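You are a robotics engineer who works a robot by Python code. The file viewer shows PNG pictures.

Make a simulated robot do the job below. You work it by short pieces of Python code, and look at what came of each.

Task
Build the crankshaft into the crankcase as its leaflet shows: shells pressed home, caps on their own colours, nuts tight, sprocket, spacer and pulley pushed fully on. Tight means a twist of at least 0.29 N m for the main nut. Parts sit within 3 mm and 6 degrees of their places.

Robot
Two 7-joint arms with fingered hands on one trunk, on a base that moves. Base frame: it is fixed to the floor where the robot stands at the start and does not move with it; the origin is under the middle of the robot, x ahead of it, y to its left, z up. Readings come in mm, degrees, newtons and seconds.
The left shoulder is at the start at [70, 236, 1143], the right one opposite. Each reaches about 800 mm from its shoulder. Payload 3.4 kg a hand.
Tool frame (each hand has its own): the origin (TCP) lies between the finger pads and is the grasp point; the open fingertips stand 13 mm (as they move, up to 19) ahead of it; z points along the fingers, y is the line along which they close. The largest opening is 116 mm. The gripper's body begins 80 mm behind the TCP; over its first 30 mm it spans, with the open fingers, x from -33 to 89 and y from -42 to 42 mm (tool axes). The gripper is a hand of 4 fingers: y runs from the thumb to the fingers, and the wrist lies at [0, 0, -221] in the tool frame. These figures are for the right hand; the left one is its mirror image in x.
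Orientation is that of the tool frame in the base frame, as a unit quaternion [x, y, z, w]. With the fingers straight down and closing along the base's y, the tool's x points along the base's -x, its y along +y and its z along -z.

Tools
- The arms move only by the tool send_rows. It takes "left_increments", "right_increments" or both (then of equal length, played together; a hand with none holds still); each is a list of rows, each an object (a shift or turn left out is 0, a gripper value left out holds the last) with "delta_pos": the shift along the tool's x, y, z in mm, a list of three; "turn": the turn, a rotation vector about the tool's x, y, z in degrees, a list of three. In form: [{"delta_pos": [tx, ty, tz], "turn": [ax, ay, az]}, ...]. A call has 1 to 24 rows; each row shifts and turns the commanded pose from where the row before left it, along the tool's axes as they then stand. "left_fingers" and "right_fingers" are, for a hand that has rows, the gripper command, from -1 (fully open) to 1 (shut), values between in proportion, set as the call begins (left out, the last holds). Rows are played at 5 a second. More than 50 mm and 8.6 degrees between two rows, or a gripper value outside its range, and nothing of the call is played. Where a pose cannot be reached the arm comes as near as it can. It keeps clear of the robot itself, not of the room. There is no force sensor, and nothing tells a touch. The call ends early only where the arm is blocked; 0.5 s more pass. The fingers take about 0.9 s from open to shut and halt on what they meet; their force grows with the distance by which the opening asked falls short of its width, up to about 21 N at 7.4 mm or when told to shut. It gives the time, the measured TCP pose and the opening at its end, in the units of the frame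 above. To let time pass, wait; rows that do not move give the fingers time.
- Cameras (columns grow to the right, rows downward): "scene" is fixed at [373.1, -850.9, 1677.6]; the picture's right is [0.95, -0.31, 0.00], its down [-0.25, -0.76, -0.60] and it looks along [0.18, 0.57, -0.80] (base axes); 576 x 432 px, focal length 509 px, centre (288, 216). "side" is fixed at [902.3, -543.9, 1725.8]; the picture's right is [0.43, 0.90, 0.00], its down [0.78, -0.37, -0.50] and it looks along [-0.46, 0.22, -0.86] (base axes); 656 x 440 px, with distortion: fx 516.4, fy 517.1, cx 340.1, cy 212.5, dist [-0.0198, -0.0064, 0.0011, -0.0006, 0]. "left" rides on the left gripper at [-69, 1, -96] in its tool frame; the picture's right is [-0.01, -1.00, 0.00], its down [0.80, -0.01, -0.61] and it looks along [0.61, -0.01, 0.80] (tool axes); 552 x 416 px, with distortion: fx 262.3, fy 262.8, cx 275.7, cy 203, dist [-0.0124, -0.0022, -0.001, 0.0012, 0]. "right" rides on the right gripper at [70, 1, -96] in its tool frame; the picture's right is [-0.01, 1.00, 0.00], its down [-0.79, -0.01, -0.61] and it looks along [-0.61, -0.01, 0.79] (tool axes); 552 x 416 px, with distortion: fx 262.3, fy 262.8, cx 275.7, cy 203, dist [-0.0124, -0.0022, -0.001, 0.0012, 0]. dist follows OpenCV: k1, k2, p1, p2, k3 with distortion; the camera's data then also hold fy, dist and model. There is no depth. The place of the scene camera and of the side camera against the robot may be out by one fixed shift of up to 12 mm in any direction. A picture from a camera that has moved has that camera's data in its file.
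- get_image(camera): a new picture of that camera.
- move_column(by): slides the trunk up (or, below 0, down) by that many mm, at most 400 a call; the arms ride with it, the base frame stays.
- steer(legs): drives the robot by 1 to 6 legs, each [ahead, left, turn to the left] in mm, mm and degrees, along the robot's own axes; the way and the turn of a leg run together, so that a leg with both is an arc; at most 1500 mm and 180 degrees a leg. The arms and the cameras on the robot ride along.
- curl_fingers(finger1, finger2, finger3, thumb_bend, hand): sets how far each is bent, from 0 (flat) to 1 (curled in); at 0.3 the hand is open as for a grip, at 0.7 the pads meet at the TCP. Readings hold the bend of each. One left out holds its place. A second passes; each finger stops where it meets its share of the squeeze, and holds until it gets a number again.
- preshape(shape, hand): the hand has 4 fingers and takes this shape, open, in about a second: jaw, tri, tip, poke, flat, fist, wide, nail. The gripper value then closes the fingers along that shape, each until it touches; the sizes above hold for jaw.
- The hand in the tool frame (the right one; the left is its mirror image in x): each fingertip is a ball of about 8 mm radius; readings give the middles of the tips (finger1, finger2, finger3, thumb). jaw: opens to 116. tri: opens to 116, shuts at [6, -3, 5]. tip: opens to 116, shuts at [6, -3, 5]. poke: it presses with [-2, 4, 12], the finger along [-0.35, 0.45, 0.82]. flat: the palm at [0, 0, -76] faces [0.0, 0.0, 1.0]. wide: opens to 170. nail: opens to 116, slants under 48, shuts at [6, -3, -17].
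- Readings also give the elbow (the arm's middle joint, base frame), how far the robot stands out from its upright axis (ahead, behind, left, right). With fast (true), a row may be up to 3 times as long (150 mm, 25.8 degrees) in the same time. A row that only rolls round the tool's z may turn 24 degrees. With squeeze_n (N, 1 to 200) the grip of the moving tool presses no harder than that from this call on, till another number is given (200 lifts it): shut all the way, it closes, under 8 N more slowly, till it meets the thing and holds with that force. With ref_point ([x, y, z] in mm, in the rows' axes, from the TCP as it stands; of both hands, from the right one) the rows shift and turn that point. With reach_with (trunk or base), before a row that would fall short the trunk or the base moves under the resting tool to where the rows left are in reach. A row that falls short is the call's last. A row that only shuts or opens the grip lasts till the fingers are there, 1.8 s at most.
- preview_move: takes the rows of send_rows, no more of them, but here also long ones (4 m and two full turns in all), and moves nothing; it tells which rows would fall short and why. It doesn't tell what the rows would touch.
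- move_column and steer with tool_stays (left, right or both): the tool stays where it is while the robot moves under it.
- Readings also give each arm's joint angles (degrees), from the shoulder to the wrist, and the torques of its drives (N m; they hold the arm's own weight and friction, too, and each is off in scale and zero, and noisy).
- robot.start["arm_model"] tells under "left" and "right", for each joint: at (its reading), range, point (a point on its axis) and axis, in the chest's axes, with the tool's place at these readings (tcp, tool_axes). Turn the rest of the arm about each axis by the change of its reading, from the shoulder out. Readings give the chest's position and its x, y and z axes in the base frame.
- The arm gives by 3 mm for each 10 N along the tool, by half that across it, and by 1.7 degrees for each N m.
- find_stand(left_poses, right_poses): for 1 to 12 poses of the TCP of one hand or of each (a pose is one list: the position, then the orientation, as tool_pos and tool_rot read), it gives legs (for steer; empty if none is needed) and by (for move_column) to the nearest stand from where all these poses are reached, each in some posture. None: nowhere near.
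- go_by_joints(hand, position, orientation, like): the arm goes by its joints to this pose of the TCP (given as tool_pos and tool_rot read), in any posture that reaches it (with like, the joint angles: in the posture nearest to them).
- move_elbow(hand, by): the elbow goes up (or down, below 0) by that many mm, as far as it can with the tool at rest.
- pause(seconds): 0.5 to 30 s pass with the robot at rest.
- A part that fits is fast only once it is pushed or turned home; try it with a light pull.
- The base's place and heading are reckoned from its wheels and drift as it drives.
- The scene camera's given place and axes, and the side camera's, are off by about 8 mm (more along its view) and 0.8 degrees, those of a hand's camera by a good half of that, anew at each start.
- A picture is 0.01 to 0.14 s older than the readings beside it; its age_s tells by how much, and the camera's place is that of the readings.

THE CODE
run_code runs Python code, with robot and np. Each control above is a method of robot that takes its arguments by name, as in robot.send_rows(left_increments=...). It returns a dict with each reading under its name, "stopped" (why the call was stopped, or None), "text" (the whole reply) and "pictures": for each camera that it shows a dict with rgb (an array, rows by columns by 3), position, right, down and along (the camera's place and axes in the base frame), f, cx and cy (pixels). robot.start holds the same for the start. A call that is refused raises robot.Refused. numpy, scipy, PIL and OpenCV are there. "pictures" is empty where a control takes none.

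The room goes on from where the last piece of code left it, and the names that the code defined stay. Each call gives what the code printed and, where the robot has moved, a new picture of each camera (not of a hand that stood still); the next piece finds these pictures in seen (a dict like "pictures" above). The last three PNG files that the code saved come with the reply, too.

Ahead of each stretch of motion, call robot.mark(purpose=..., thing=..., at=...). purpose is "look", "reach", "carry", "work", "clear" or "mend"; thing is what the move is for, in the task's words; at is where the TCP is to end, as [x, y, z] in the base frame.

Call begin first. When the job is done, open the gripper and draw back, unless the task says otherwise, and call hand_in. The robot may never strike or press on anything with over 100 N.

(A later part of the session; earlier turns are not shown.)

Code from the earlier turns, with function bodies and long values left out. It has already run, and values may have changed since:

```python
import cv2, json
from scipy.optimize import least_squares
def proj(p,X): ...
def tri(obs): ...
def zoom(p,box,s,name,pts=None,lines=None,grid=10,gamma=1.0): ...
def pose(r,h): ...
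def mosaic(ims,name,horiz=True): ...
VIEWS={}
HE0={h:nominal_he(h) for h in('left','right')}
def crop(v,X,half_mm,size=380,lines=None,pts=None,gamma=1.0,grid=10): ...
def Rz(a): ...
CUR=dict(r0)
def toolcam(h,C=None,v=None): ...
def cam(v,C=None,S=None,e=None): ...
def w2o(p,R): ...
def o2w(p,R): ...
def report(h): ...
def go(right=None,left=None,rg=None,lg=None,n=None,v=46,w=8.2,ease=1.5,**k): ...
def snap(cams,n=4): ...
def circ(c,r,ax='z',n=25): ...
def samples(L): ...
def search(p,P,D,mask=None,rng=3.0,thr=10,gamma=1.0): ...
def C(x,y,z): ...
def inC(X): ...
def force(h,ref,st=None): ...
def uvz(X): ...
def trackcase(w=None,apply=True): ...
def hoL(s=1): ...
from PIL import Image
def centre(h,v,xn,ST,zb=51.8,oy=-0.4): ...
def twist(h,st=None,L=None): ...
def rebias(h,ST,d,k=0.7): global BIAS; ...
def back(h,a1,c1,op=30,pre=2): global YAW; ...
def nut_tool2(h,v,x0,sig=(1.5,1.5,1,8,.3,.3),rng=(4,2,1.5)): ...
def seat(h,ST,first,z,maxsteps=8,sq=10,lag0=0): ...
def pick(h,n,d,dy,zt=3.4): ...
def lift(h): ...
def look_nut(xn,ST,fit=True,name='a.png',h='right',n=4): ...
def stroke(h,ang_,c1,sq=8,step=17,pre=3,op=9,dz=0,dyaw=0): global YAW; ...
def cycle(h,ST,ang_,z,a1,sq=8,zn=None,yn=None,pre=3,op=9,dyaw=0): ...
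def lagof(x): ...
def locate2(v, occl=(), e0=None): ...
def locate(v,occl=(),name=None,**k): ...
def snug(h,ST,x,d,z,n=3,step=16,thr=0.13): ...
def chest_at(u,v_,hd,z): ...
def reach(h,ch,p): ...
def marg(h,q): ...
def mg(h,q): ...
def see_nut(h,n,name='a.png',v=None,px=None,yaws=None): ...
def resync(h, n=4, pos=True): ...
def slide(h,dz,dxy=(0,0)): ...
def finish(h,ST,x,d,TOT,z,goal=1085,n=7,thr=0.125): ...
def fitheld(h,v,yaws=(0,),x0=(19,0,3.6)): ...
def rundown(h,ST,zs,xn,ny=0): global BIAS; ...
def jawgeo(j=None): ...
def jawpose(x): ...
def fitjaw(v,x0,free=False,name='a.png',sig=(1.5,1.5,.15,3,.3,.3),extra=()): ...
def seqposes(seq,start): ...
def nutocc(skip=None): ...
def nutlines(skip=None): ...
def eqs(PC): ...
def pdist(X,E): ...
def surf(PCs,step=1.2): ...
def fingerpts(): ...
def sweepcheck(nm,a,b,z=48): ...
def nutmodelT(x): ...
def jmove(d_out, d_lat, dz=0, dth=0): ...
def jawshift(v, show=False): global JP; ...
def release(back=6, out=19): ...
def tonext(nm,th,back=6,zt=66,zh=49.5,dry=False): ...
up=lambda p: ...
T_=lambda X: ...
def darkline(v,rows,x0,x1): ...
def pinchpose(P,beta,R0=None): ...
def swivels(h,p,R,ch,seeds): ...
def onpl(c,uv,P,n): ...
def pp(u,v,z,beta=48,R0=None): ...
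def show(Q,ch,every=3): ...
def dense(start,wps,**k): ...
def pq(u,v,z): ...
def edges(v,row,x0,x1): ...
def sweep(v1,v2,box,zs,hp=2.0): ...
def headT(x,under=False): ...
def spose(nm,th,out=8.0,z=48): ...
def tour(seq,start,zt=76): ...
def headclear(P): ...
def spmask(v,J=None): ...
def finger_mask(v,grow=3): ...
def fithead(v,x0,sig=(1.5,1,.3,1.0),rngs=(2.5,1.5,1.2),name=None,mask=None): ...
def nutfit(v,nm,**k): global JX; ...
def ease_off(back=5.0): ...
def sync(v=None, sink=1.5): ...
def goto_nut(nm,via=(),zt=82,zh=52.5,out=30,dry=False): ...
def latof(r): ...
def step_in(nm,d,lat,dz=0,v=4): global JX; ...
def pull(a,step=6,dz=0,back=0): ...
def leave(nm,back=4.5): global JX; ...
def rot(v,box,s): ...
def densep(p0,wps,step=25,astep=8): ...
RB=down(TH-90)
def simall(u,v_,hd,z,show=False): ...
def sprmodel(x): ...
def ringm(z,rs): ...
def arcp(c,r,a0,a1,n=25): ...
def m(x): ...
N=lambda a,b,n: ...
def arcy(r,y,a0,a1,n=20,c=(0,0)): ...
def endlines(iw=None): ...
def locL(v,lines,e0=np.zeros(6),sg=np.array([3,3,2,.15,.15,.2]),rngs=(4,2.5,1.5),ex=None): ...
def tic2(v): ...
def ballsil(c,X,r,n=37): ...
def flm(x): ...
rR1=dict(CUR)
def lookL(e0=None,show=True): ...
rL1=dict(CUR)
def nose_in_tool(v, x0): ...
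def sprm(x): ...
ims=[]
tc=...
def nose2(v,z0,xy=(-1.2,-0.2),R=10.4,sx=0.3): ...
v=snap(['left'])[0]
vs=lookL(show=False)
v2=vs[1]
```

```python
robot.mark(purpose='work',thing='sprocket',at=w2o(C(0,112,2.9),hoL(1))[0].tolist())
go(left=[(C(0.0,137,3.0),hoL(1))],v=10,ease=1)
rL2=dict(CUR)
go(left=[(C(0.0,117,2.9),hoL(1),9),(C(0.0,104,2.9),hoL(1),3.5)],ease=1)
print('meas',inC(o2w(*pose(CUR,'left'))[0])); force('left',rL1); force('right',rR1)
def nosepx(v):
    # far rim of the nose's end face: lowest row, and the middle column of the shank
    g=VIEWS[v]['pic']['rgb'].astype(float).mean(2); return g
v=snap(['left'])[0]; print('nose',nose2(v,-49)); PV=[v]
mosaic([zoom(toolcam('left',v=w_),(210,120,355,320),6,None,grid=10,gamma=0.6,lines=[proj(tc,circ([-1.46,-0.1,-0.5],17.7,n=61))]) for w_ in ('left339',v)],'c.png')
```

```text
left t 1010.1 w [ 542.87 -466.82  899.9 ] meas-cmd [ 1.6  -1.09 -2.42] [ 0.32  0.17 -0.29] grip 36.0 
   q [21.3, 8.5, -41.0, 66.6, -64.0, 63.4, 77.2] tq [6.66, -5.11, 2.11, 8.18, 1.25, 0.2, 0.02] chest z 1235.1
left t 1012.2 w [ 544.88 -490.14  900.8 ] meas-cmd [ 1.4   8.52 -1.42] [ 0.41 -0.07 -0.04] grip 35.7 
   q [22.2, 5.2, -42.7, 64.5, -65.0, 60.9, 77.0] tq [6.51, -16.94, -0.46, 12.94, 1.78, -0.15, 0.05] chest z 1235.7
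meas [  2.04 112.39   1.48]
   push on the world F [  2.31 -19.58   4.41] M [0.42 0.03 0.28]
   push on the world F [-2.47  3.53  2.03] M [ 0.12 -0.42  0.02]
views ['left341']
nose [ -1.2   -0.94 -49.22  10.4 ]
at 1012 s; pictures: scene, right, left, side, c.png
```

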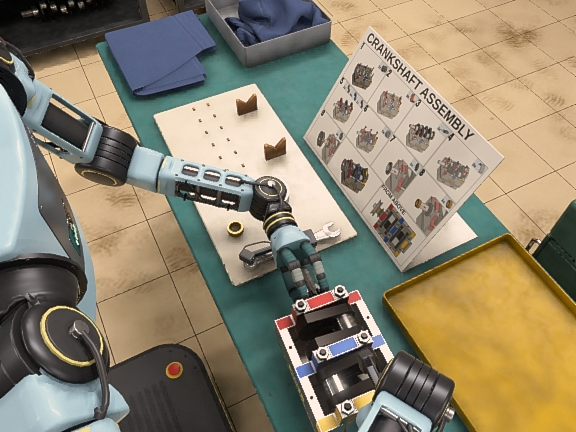

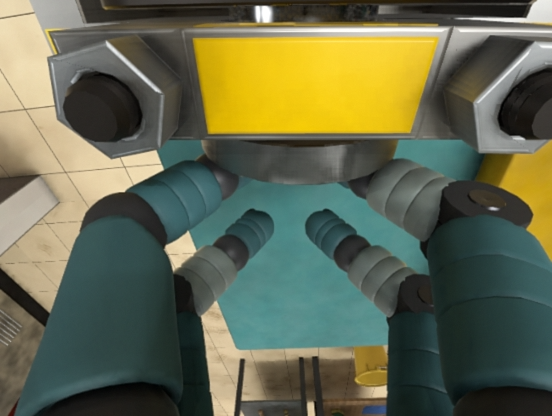

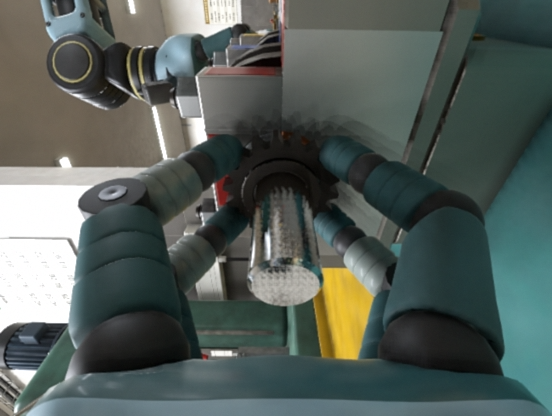

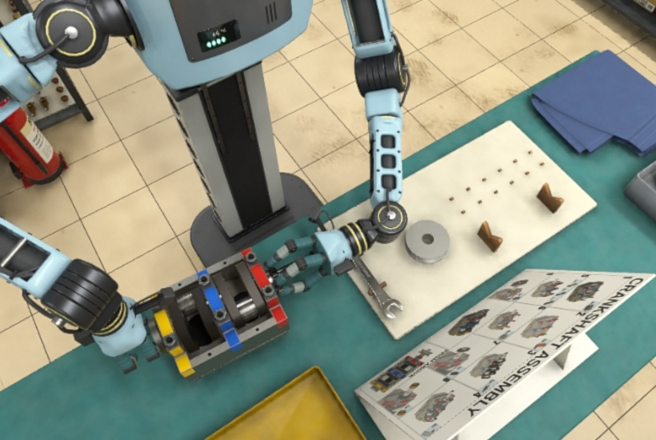

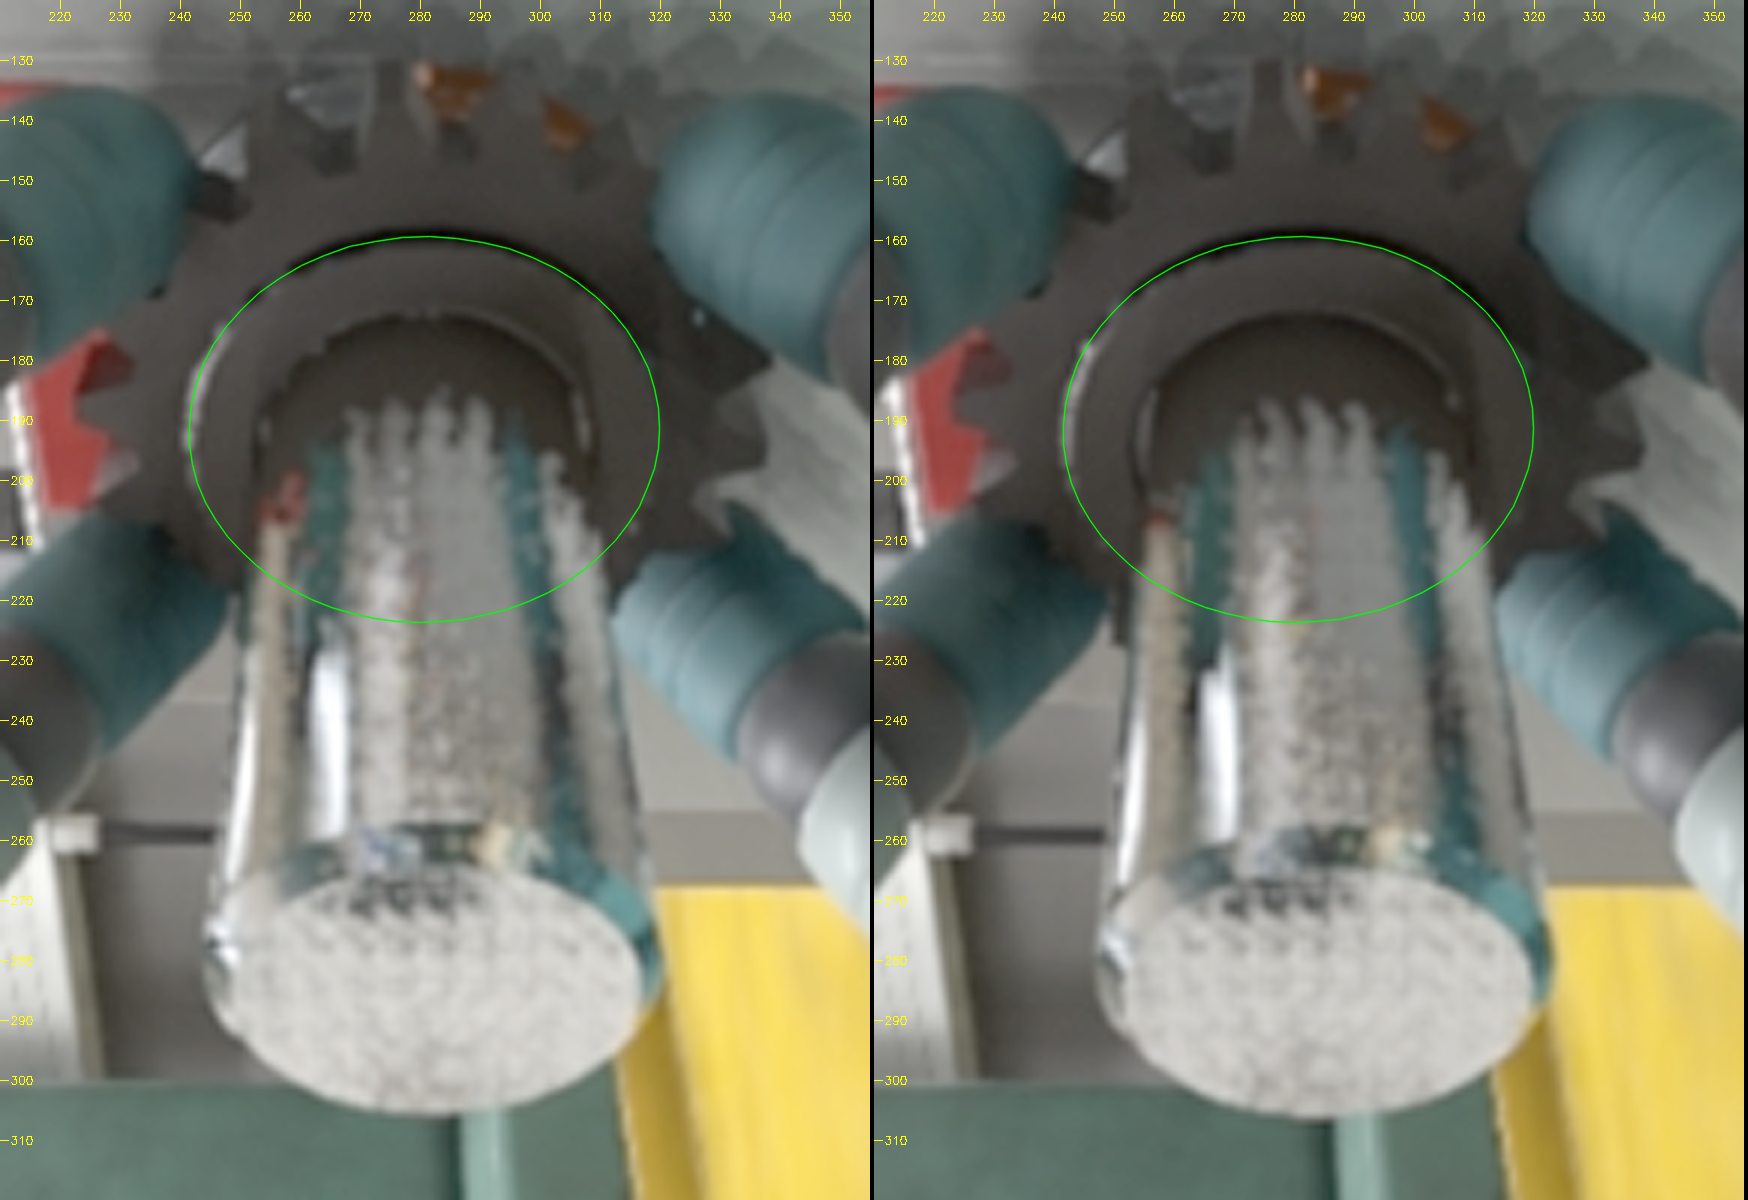

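```python
def rim(v):
    g=cv2.GaussianBlur(VIEWS[v]['pic']['rgb'].astype(np.float32).mean(2),(0,0),0.5); s=g[270:330,278:288].mean(1); d=s[:-1]-s[1:]; k=d.argmax(); a,b,c=d[k-1:k+2]
    return round(270+k+1+0.5*(a-c)/(a-2*b+c),2)
print([ (w_,rim(w_)) for w_ in ('left337','left338','left339','left340','left341')])
for y in (111.5,114):
    go(left=[(C(0.0,y,2.9),hoL(1))],v=4,ease=0.5,quiet=True)
    v=snap(['left'])[0]; PV.append(v)
    print(y,'meas',inC(o2w(*pose(CUR,'left'))[0]),'rim',rim(v),CUR['left_joint torques']); force('left',rL2)
mosaic([zoom(toolcam('left',v=w_),(210,120,355,320),4.5,None,grid=10,gamma=0.6,lines=[proj(tc,circ([-1.46,-0.1,-0.5],17.7,n=61))]) for w_ in PV],'c.png')
```

```text
[('left337', np.float64(289.13)), ('left338', np.float64(304.61)), ('left339', np.float64(305.51)), ('left340', np.float64(294.18)), ('left341', np.float64(306.1))]
views ['left342']
111.5 meas [  1.8  113.21   1.78] rim 304.12 [5.81, -8.68, 0.88, 9.59, 1.27, 0.37, 0.03]
   push on the world F [-1.98 -6.04  2.08] M [0.37 0.03 0.39]
views ['left343']
114 meas [  1.4  113.24   0.88] rim 303.26 [6.31, -5.03, 1.72, 8.23, 1.02, 0.25, 0.05]
   push on the world F [-1.42 -0.25  0.53] M [0.37 0.06 0.21]
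at 1015 s; pictures: scene, side, c.png
```

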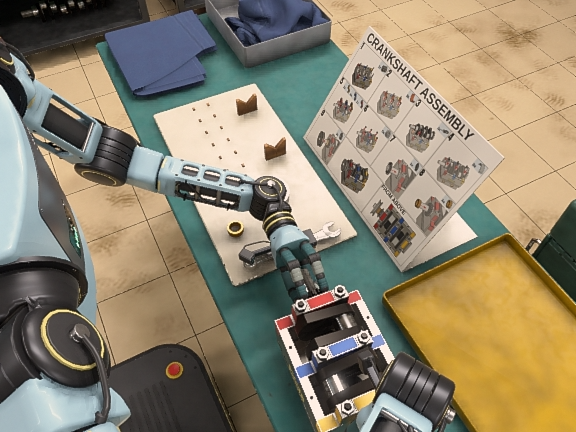

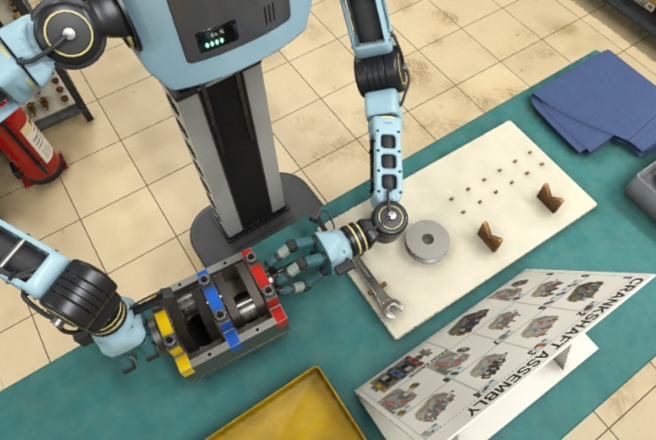

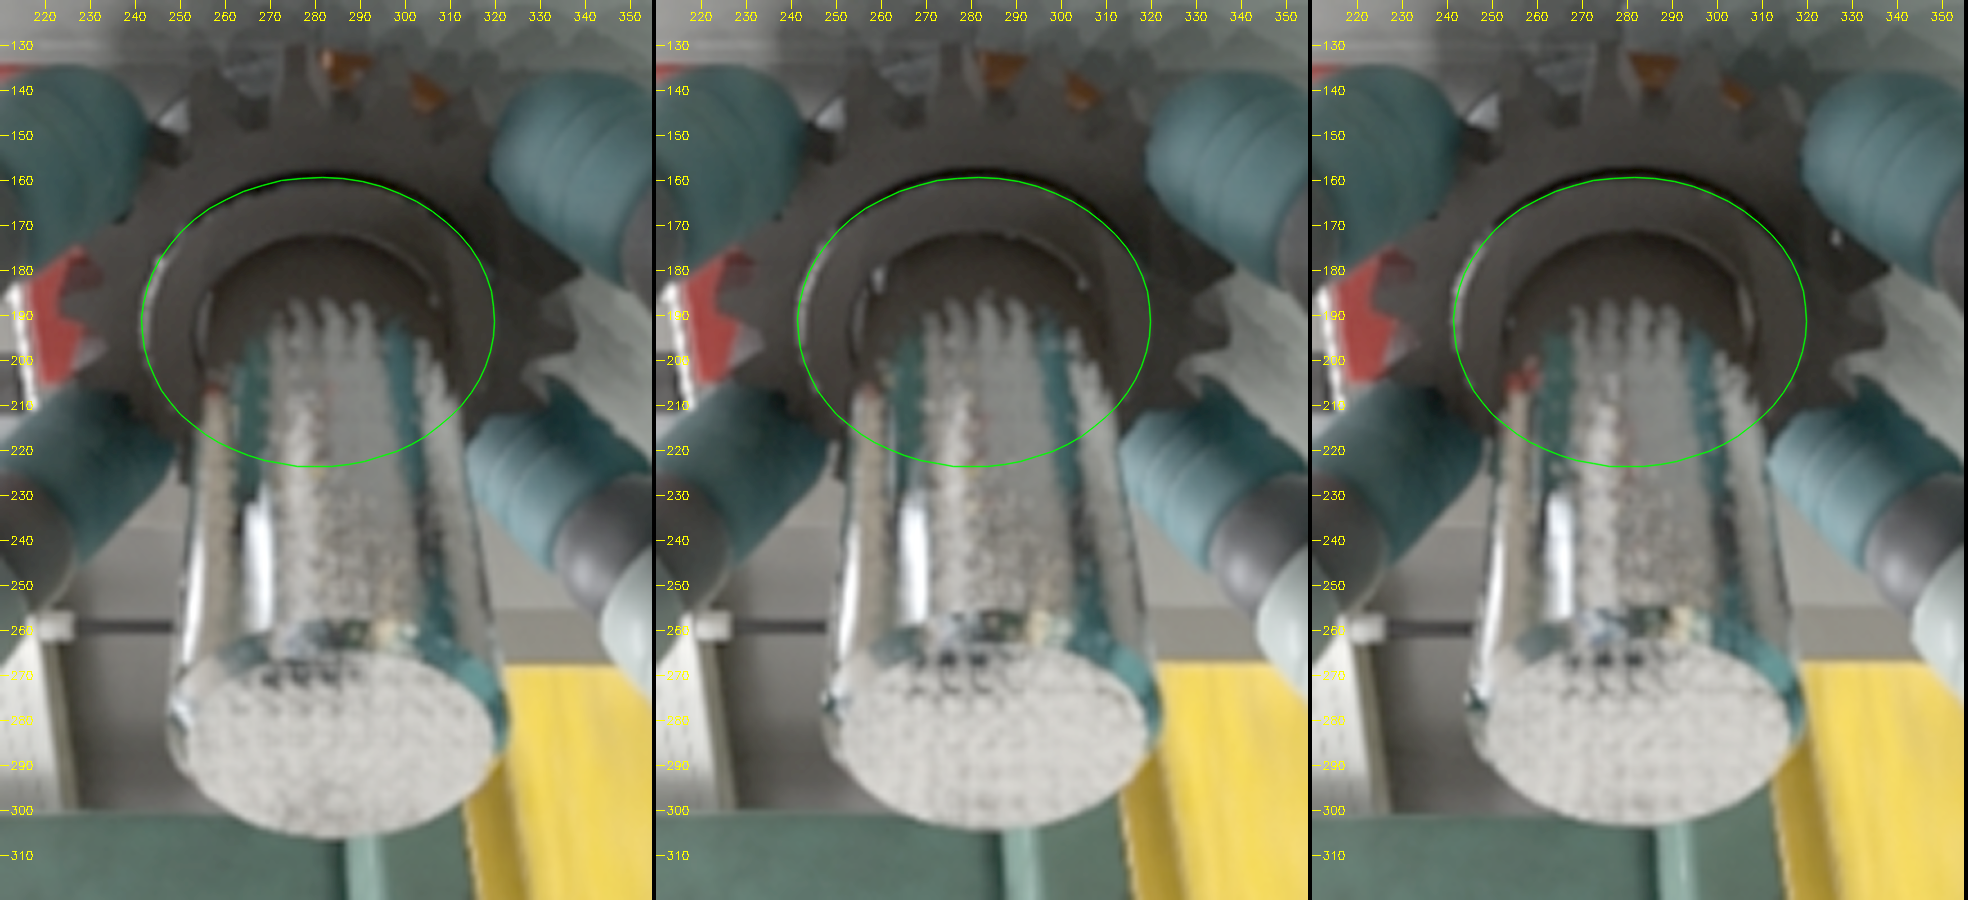

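```python
for y in (115.3,):
    go(left=[(C(0.0,y,2.9),hoL(1))],v=4,ease=0.5,quiet=True)
    v=snap(['left'])[0]; PV.append(v)
    print(y,'meas',inC(o2w(*pose(CUR,'left'))[0]),'rim',rim(v),CUR['left_joint torques']); force('left',rL2)
mosaic([zoom(toolcam('left',v=w_),(210,120,355,320),4.5,None,grid=10,gamma=0.6,lines=[proj(tc,circ([-1.46,-0.1,-0.5],17.7,n=61))]) for w_ in PV[-2:]],'c.png')
```

```text
views ['left344']
115.3 meas [  1.24 113.75   0.78] rim 298.82 [6.14, -4.68, 1.96, 8.49, 1.14, 0.16, 0.02]
   push on the world F [-3.37  0.76  1.81] M [0.52 0.03 0.74]
at 1015 s; pictures: scene, side, c.png
```

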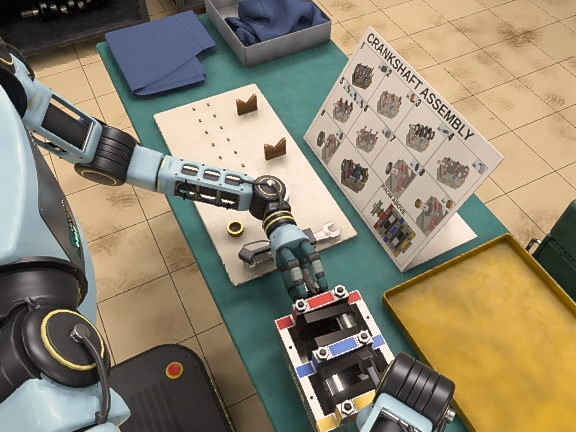

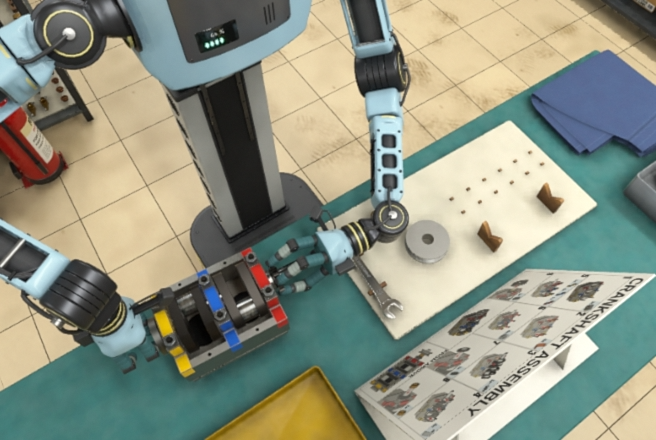

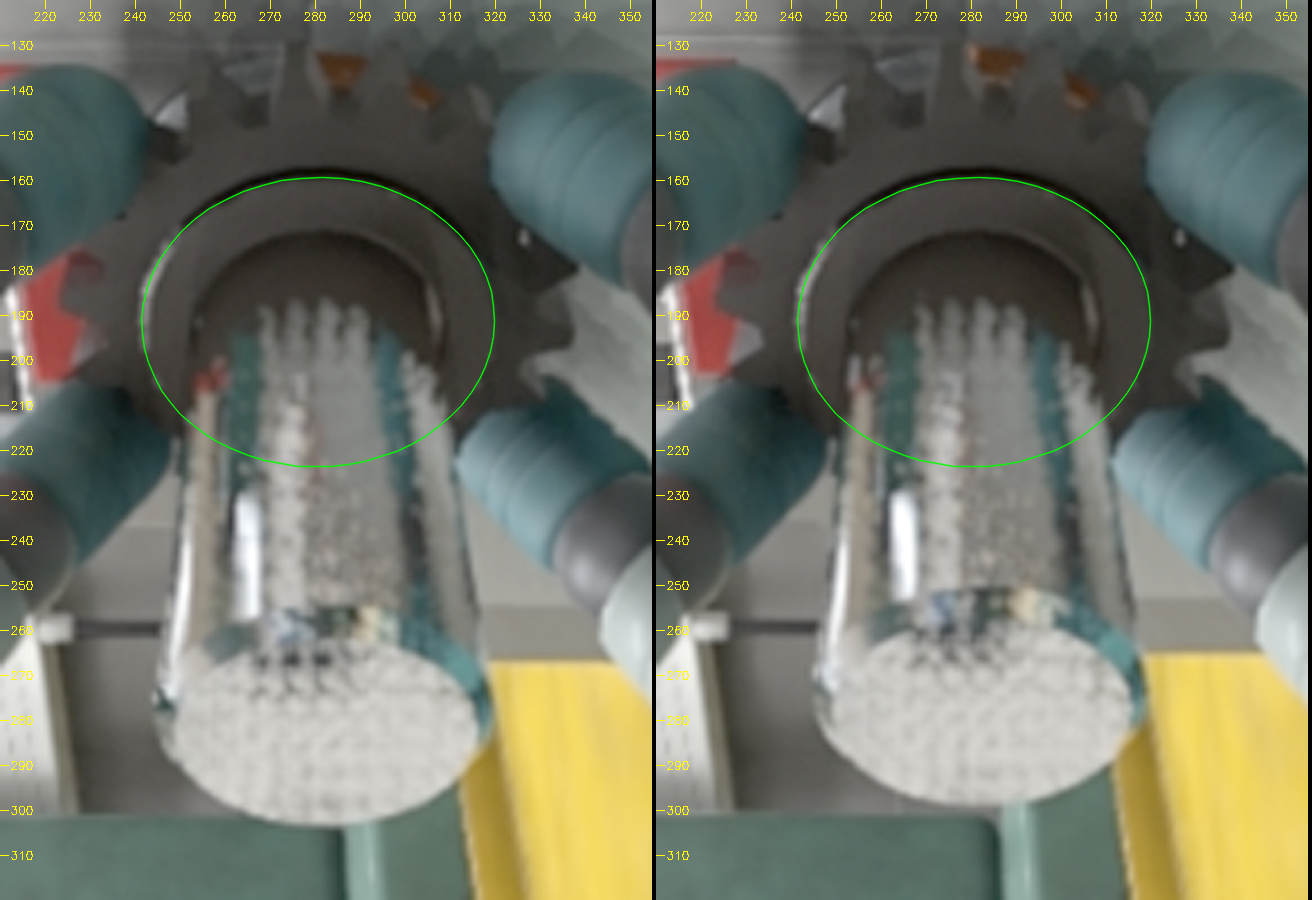

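```python
cs,cd_=cam('scene326'),cam('side326')
cor=[((556,40),(1849-868,411)),((757,235),None),((604,407),(1402-868,586)),((456,205),(1658-868,405))]
TL,e1=tri([(cs,np.array([556,40])/1.5),(cd_,np.array([1849-868,411])/1.5)]); BR,e2=tri([(cs,np.array([604,407])/1.5),(cd_,np.array([1402-868,586])/1.5)]); BL,e3=tri([(cs,np.array([456,205])/1.5),(cd_,np.array([1658-868,405])/1.5)])
print(uvz(TL),uvz(BL),uvz(BR),e1,e2,e3)
ex=(BR-BL); Wd=np.linalg.norm(ex); ex/=Wd; ey=BL-TL; ey-=ex*(ey@ex); Hh=np.linalg.norm(ey); ey/=Hh; print(Wd,Hh)
def rect(v,x0,x1,y0,y1,s=4):
    c=cam(v); xx,yy=np.meshgrid(np.arange(x0,x1,1/s),np.arange(y0,y1,1/s)); X=TL+xx.reshape(-1,1)*ex+yy.reshape(-1,1)*ey
    u=proj(c,X).reshape(xx.shape+(2,)).astype(np.float32)-0.5
    return cv2.remap(c['rgb'],u[...,0],u[...,1],cv2.INTER_CUBIC)
Image.fromarray(rect('scene334',0,Wd,0,Hh,3)).save('a.png')
def best(x,y,k=4):
    o=[]
    for v in VIEWS:
        if VIEWS[v]['cam'] not in HE0: continue
        try: c=cam(v)
        except Exception: continue
        X=np.array([TL+(x+a)*ex+(y+b)*ey for a,b in ((-40,-30),(40,-30),(40,30),(-40,30),(0,0))]); d=(X-c['position'])@c['along']
        if (d<0.55*np.linalg.norm(X-c['position'],axis=1)).any(): continue
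        u=proj(c,X)
        if (u<2).any() or (u[:,0]>550).any() or (u[:,1]>414).any(): continue
        try: fm=finger_mask(v,2)
        except Exception: continue
        if fm[u[:,1].astype(int),u[:,0].astype(int)].any(): continue
        o.append((min(np.linalg.norm(u[1]-u[0])/80,np.linalg.norm(u[3]-u[0])/60),v))
    return sorted(o)[::-1][:k]
for x,y in ((52,85),(260,165),(365,165),(52,245),(156,245),(260,245),(365,245)): print((x,y),[(round(a,2),b) for a,b in best(x,y)])
```

```text
[ 830.82 -117.53 1048.69] [ 683.63 -117.55  787.67] [ 692.34 -535.03  786.38] [array([-0.7, -0.9]), array([-0.8,  1.4])] [array([-0.8, -0.6]), array([-0.6,  1. ])] [array([0.2, 0.2]), array([ 0.1, -0.2])]
417.57129373317366 299.6508014679659
(52, 85) []
(260, 165) [(np.float64(1.02), 'right281'), (np.float64(0.53), 'right1'), (np.float64(0.46), 'right0'), (np.float64(0.3), 'right58')]
(365, 165) [(np.float64(0.98), 'right281'), (np.float64(0.54), 'right1'), (np.float64(0.44), 'right0'), (np.float64(0.41), 'left117')]
(52, 245) [(np.float64(0.91), 'right53'), (np.float64(0.47), 'right59'), (np.float64(0.2), 'right58')]
(156, 245) [(np.float64(0.95), 'right284'), (np.float64(0.61), 'right59'), (np.float64(0.47), 'right1'), (np.float64(0.24), 'right58')]
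(260, 245) [(np.float64(0.93), 'right284'), (np.float64(0.9), 'right205'), (np.float64(0.61), 'right238'), (np.float64(0.6), 'right239')]
(365, 245) [(np.float64(0.9), 'right284'), (np.float64(0.63), 'right203'), (np.float64(0.48), 'right1'), (np.float64(0.42), 'right0')]
at 1015 s; pictures: a.png
```

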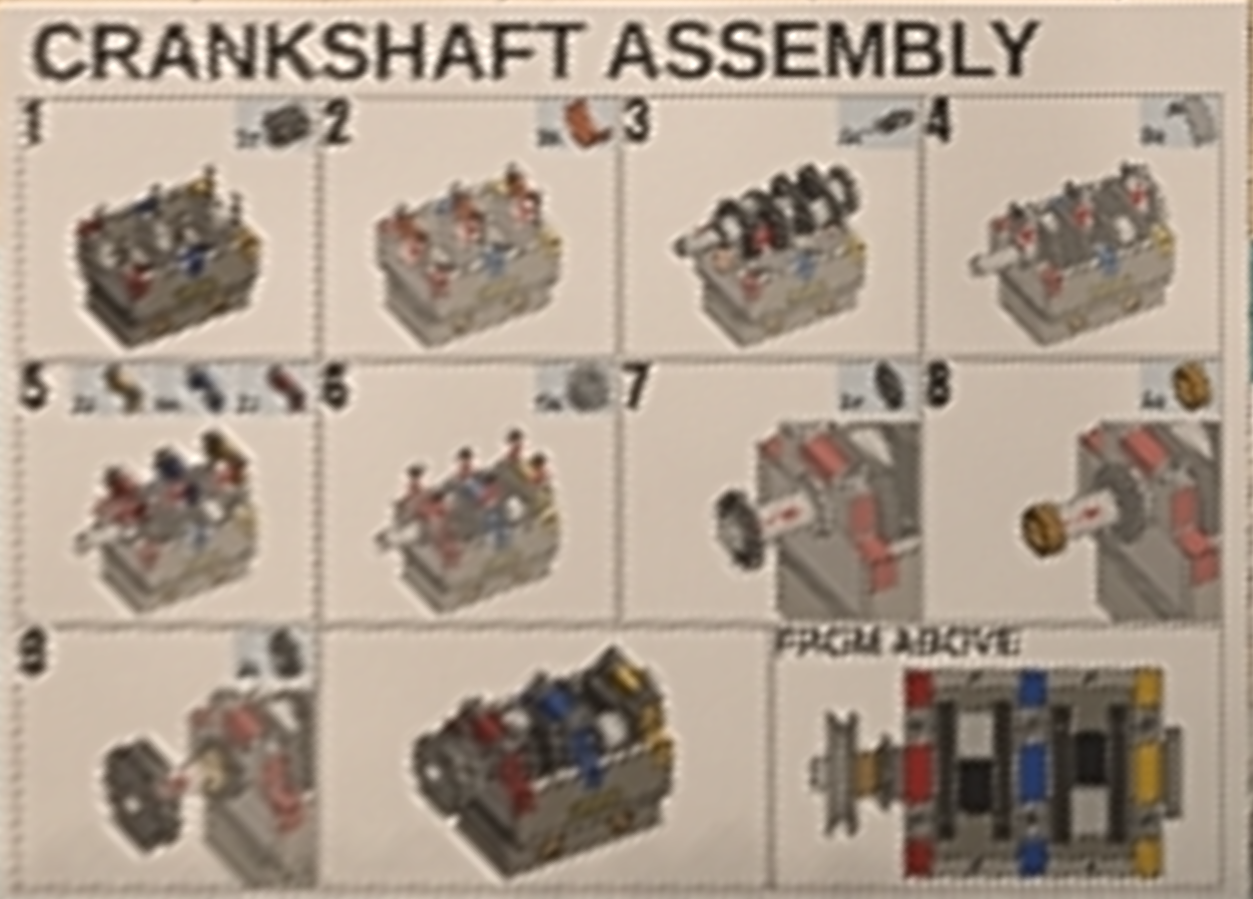

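```python
mosaic([rect('right281',200,417,112,215,7),rect('right284',200,417,200,300,7)],'a.png',horiz=False)
mosaic([rect('right53',0,115,200,300,7),rect('right326',250,417,200,300,7)],'b.png')
```

```text
at 1015 s; pictures: a.png, b.png
```

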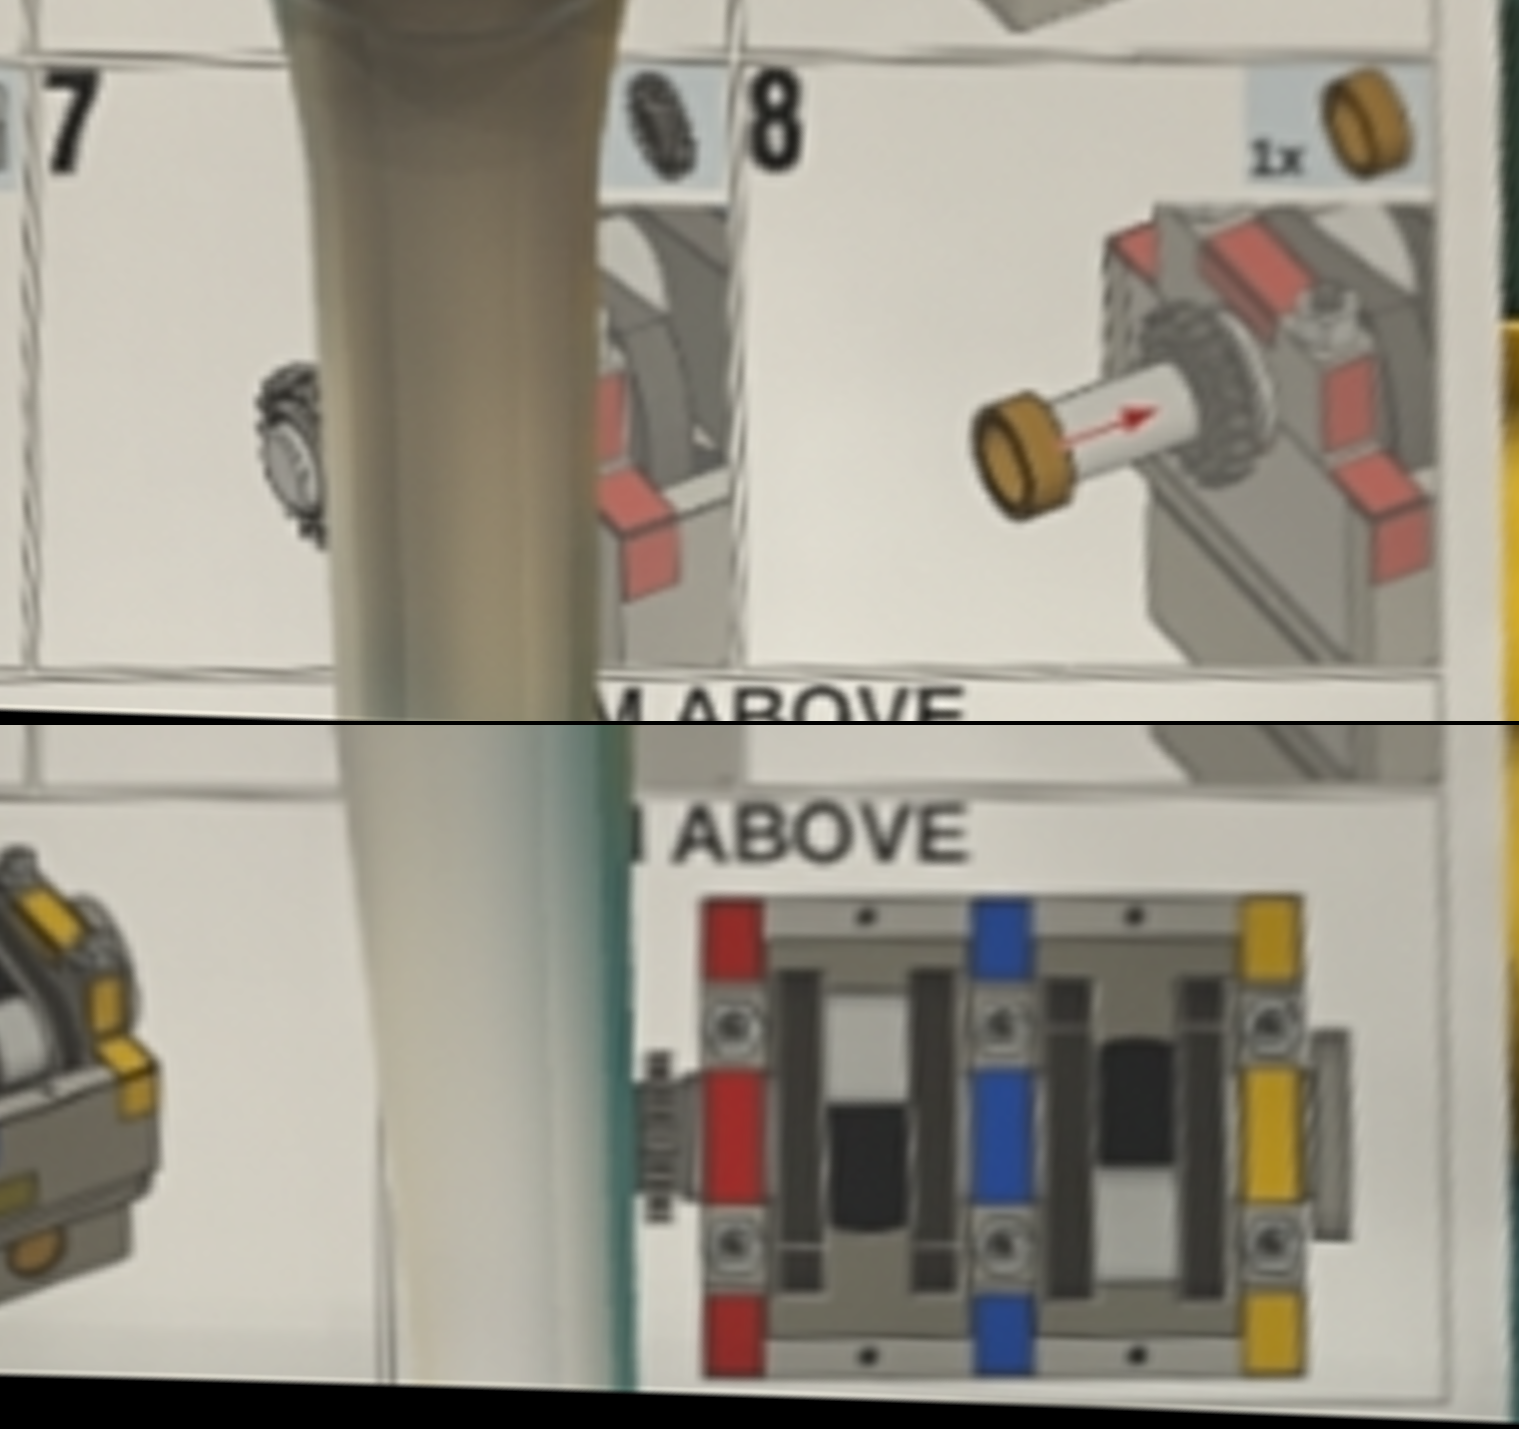

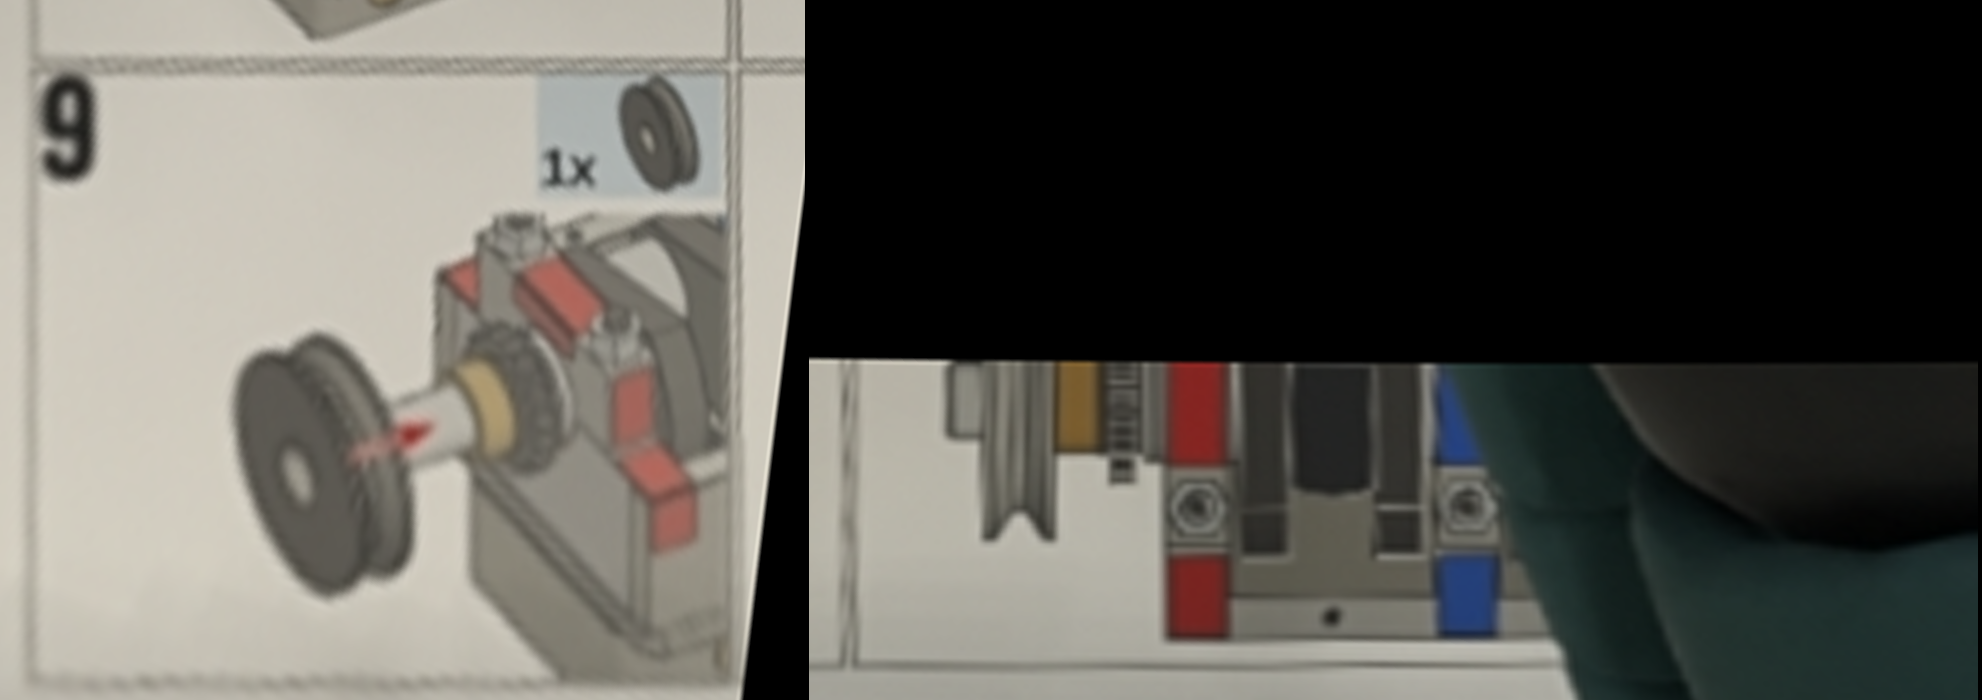

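```python
def best2(x,y,k=8):
    o=[]
    for v in VIEWS:
        if VIEWS[v]['cam'] not in HE0: continue
        c=cam(v)
        X=np.array([TL+(x+a)*ex+(y+b)*ey for a,b in ((-4,-10),(4,-10),(4,10),(-4,10),(0,0))]); d=(X-c['position'])@c['along']
        if (d<0.55*np.linalg.norm(X-c['position'],axis=1)).any(): continue
        u=proj(c,X)
        if (u<2).any() or (u[:,0]>550).any() or (u[:,1]>414).any(): continue
        try: fm=finger_mask(v,2)
        except Exception: continue
        if fm[u[:,1].astype(int),u[:,0].astype(int)].any(): continue
        o.append((np.linalg.norm(u[3]-u[0])/20,v))
    return sorted(o)[::-1][:k]
B=best2(294,260); print(B)
mosaic([rect(v,278,312,238,282,14) for v in ['right326']+[b[1] for b in B[:3]]],'a.png')
mosaic([rect(v,278,312,238,282,14) for v in [b[1] for b in B[3:7]]],'b.png')
```

```text
[(np.float64(1.1452412446395999), 'right284'), (np.float64(1.052418467479879), 'right152'), (np.float64(1.0450976077811176), 'right151'), (np.float64(1.038016047110008), 'right150'), (np.float64(1.0304787091733818), 'right148'), (np.float64(1.0302096719515093), 'right149'), (np.float64(1.0212591166210014), 'right147'), (np.float64(1.0113460674886532), 'right146')]
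at 1015 s; pictures: a.png, b.png
```

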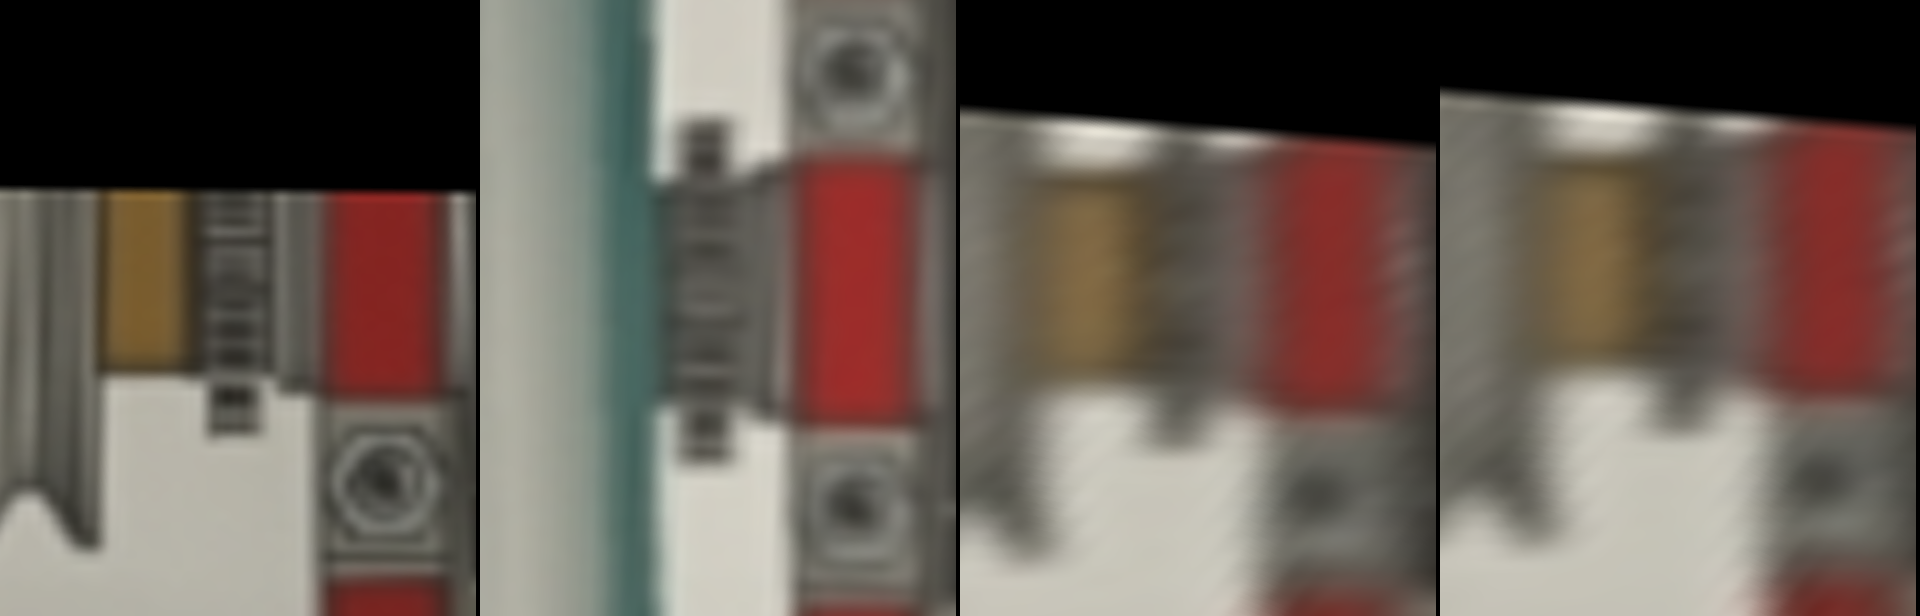

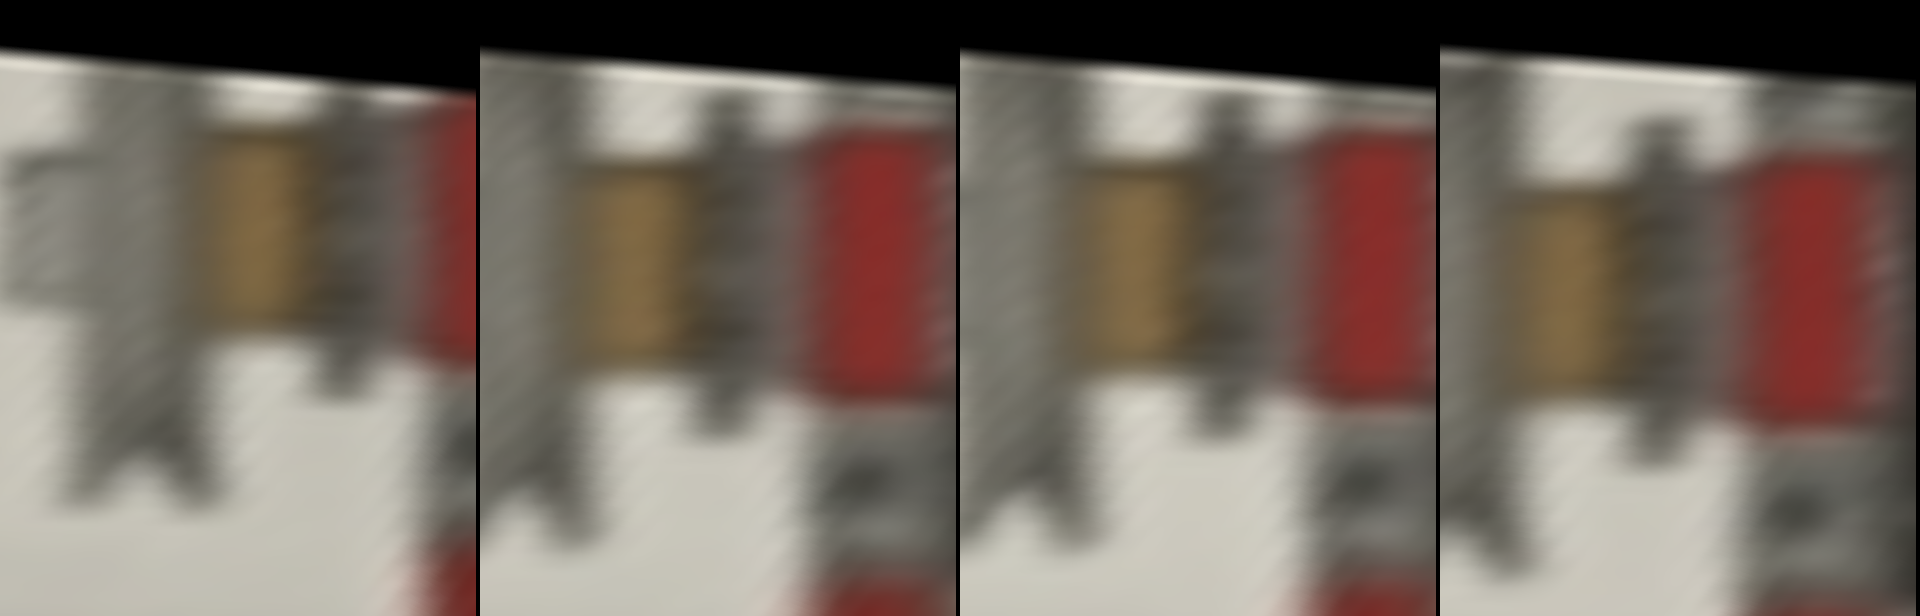

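```python
tc=toolcam('left',v='left331'); 
P=[onpl(tc,np.array(uv,float),np.array([0,0,zz]),np.array([0,0,1.])) for uv,zz in (((275,129.2),10.5),((296,130.5),10.5),((268.5,231),2.5),((285,231.7),2.5),((302,228.5),2.5),((251.5,226),2.5))]
for p_ in P:
    d=p_[:2]-[-1.4,-0.1]; print(p_.round(1),np.linalg.norm(d).round(1),(np.degrees(np.arctan2(d[1],d[0]))+10)%20-10)
```

```text
[-27.6   2.7  10.5] 26.4 -6.075733677622992
[-27.1  -6.3  10.5] 26.5 -6.4755636672992125
[24.1  5.6  2.5] 26.2 -7.390492254205583
[24.5 -3.   2.5] 26.1 -6.401218817421866
[ 22.2 -11.7   2.5] 26.3 -6.274036004006621
[20.7 14.3  2.5] 26.4 -6.909831364901983
at 1015 s; pictures: none, as the robot has not moved
```

```python
RS=hoL(1)@Rz(6.4)
robot.mark(purpose='work',thing='sprocket',at=w2o(C(0,113,3),RS)[0].tolist())
go(left=[(C(0.0,124,3.0),RS)],v=6,w=3,ease=1,quiet=True)
rL3=dict(CUR)
go(left=[(C(0.0,114,2.9),RS,6),(C(0.0,100,2.9),RS,3)],right=[(C(1.5,-133.8,4),RB)],ease=1)
print('meas',inC(o2w(*pose(CUR,'left'))[0])); force('left',rL3); force('right',rR1); print(CUR['left_fingertips'])
vs=snap(['left','side']); v=vs[0]; print('rim',rim(v)); trackcase(vs[1],apply=False)
mosaic([zoom(toolcam('left',v=w_),(210,120,355,320),6,None,grid=10,gamma=0.6,lines=[proj(tc,circ([-1.46,-0.1,-0.5],17.7,n=61))]) for w_ in ('left341',v)],'c.png')
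```

```text
right t 1018.9 w [ 559.64 -736.55  903.7 ] meas-cmd [-0.19 -0.68  0.38] [0.31 0.5  0.2 ] grip 13.5 
   q [34.0, 82.3, -50.8, 112.2, 78.2, -77.4, 34.5] tq [8.38, 2.54, 6.68, 4.32, 1.69, 1.55, 0.0] chest z 1235.5
left t 1018.9 w [ 546.16 -491.36  900.1 ] meas-cmd [ 2.4  11.31 -2.12] [-0.    0.07  0.04] grip 36.1 
   q [22.3, 4.7, -42.4, 63.6, -65.0, 61.2, 70.2] tq [5.95, -20.05, -2.75, 11.17, 0.95, -0.11, 0.04] chest z 1235.5
meas [  3.25 111.09   0.78]
   push on the world F [ 14.65 -32.16  -8.89] M [-0.66 -0.01 -2.6 ]
   push on the world F [ 3.24 10.34  0.47] M [-0.24  0.56  0.01]
[[-19.4, 24.5, 3.9], [18.8, 22.7, 3.6], [18.9, -24.1, 4.2], [-19.7, -24.1, 3.5]]
views ['left345', 'side345']
rim 307.01
case moved [ 0.05  0.64 -0.    0.  ]
at 1019 s; pictures: scene, left, side, c.png
```

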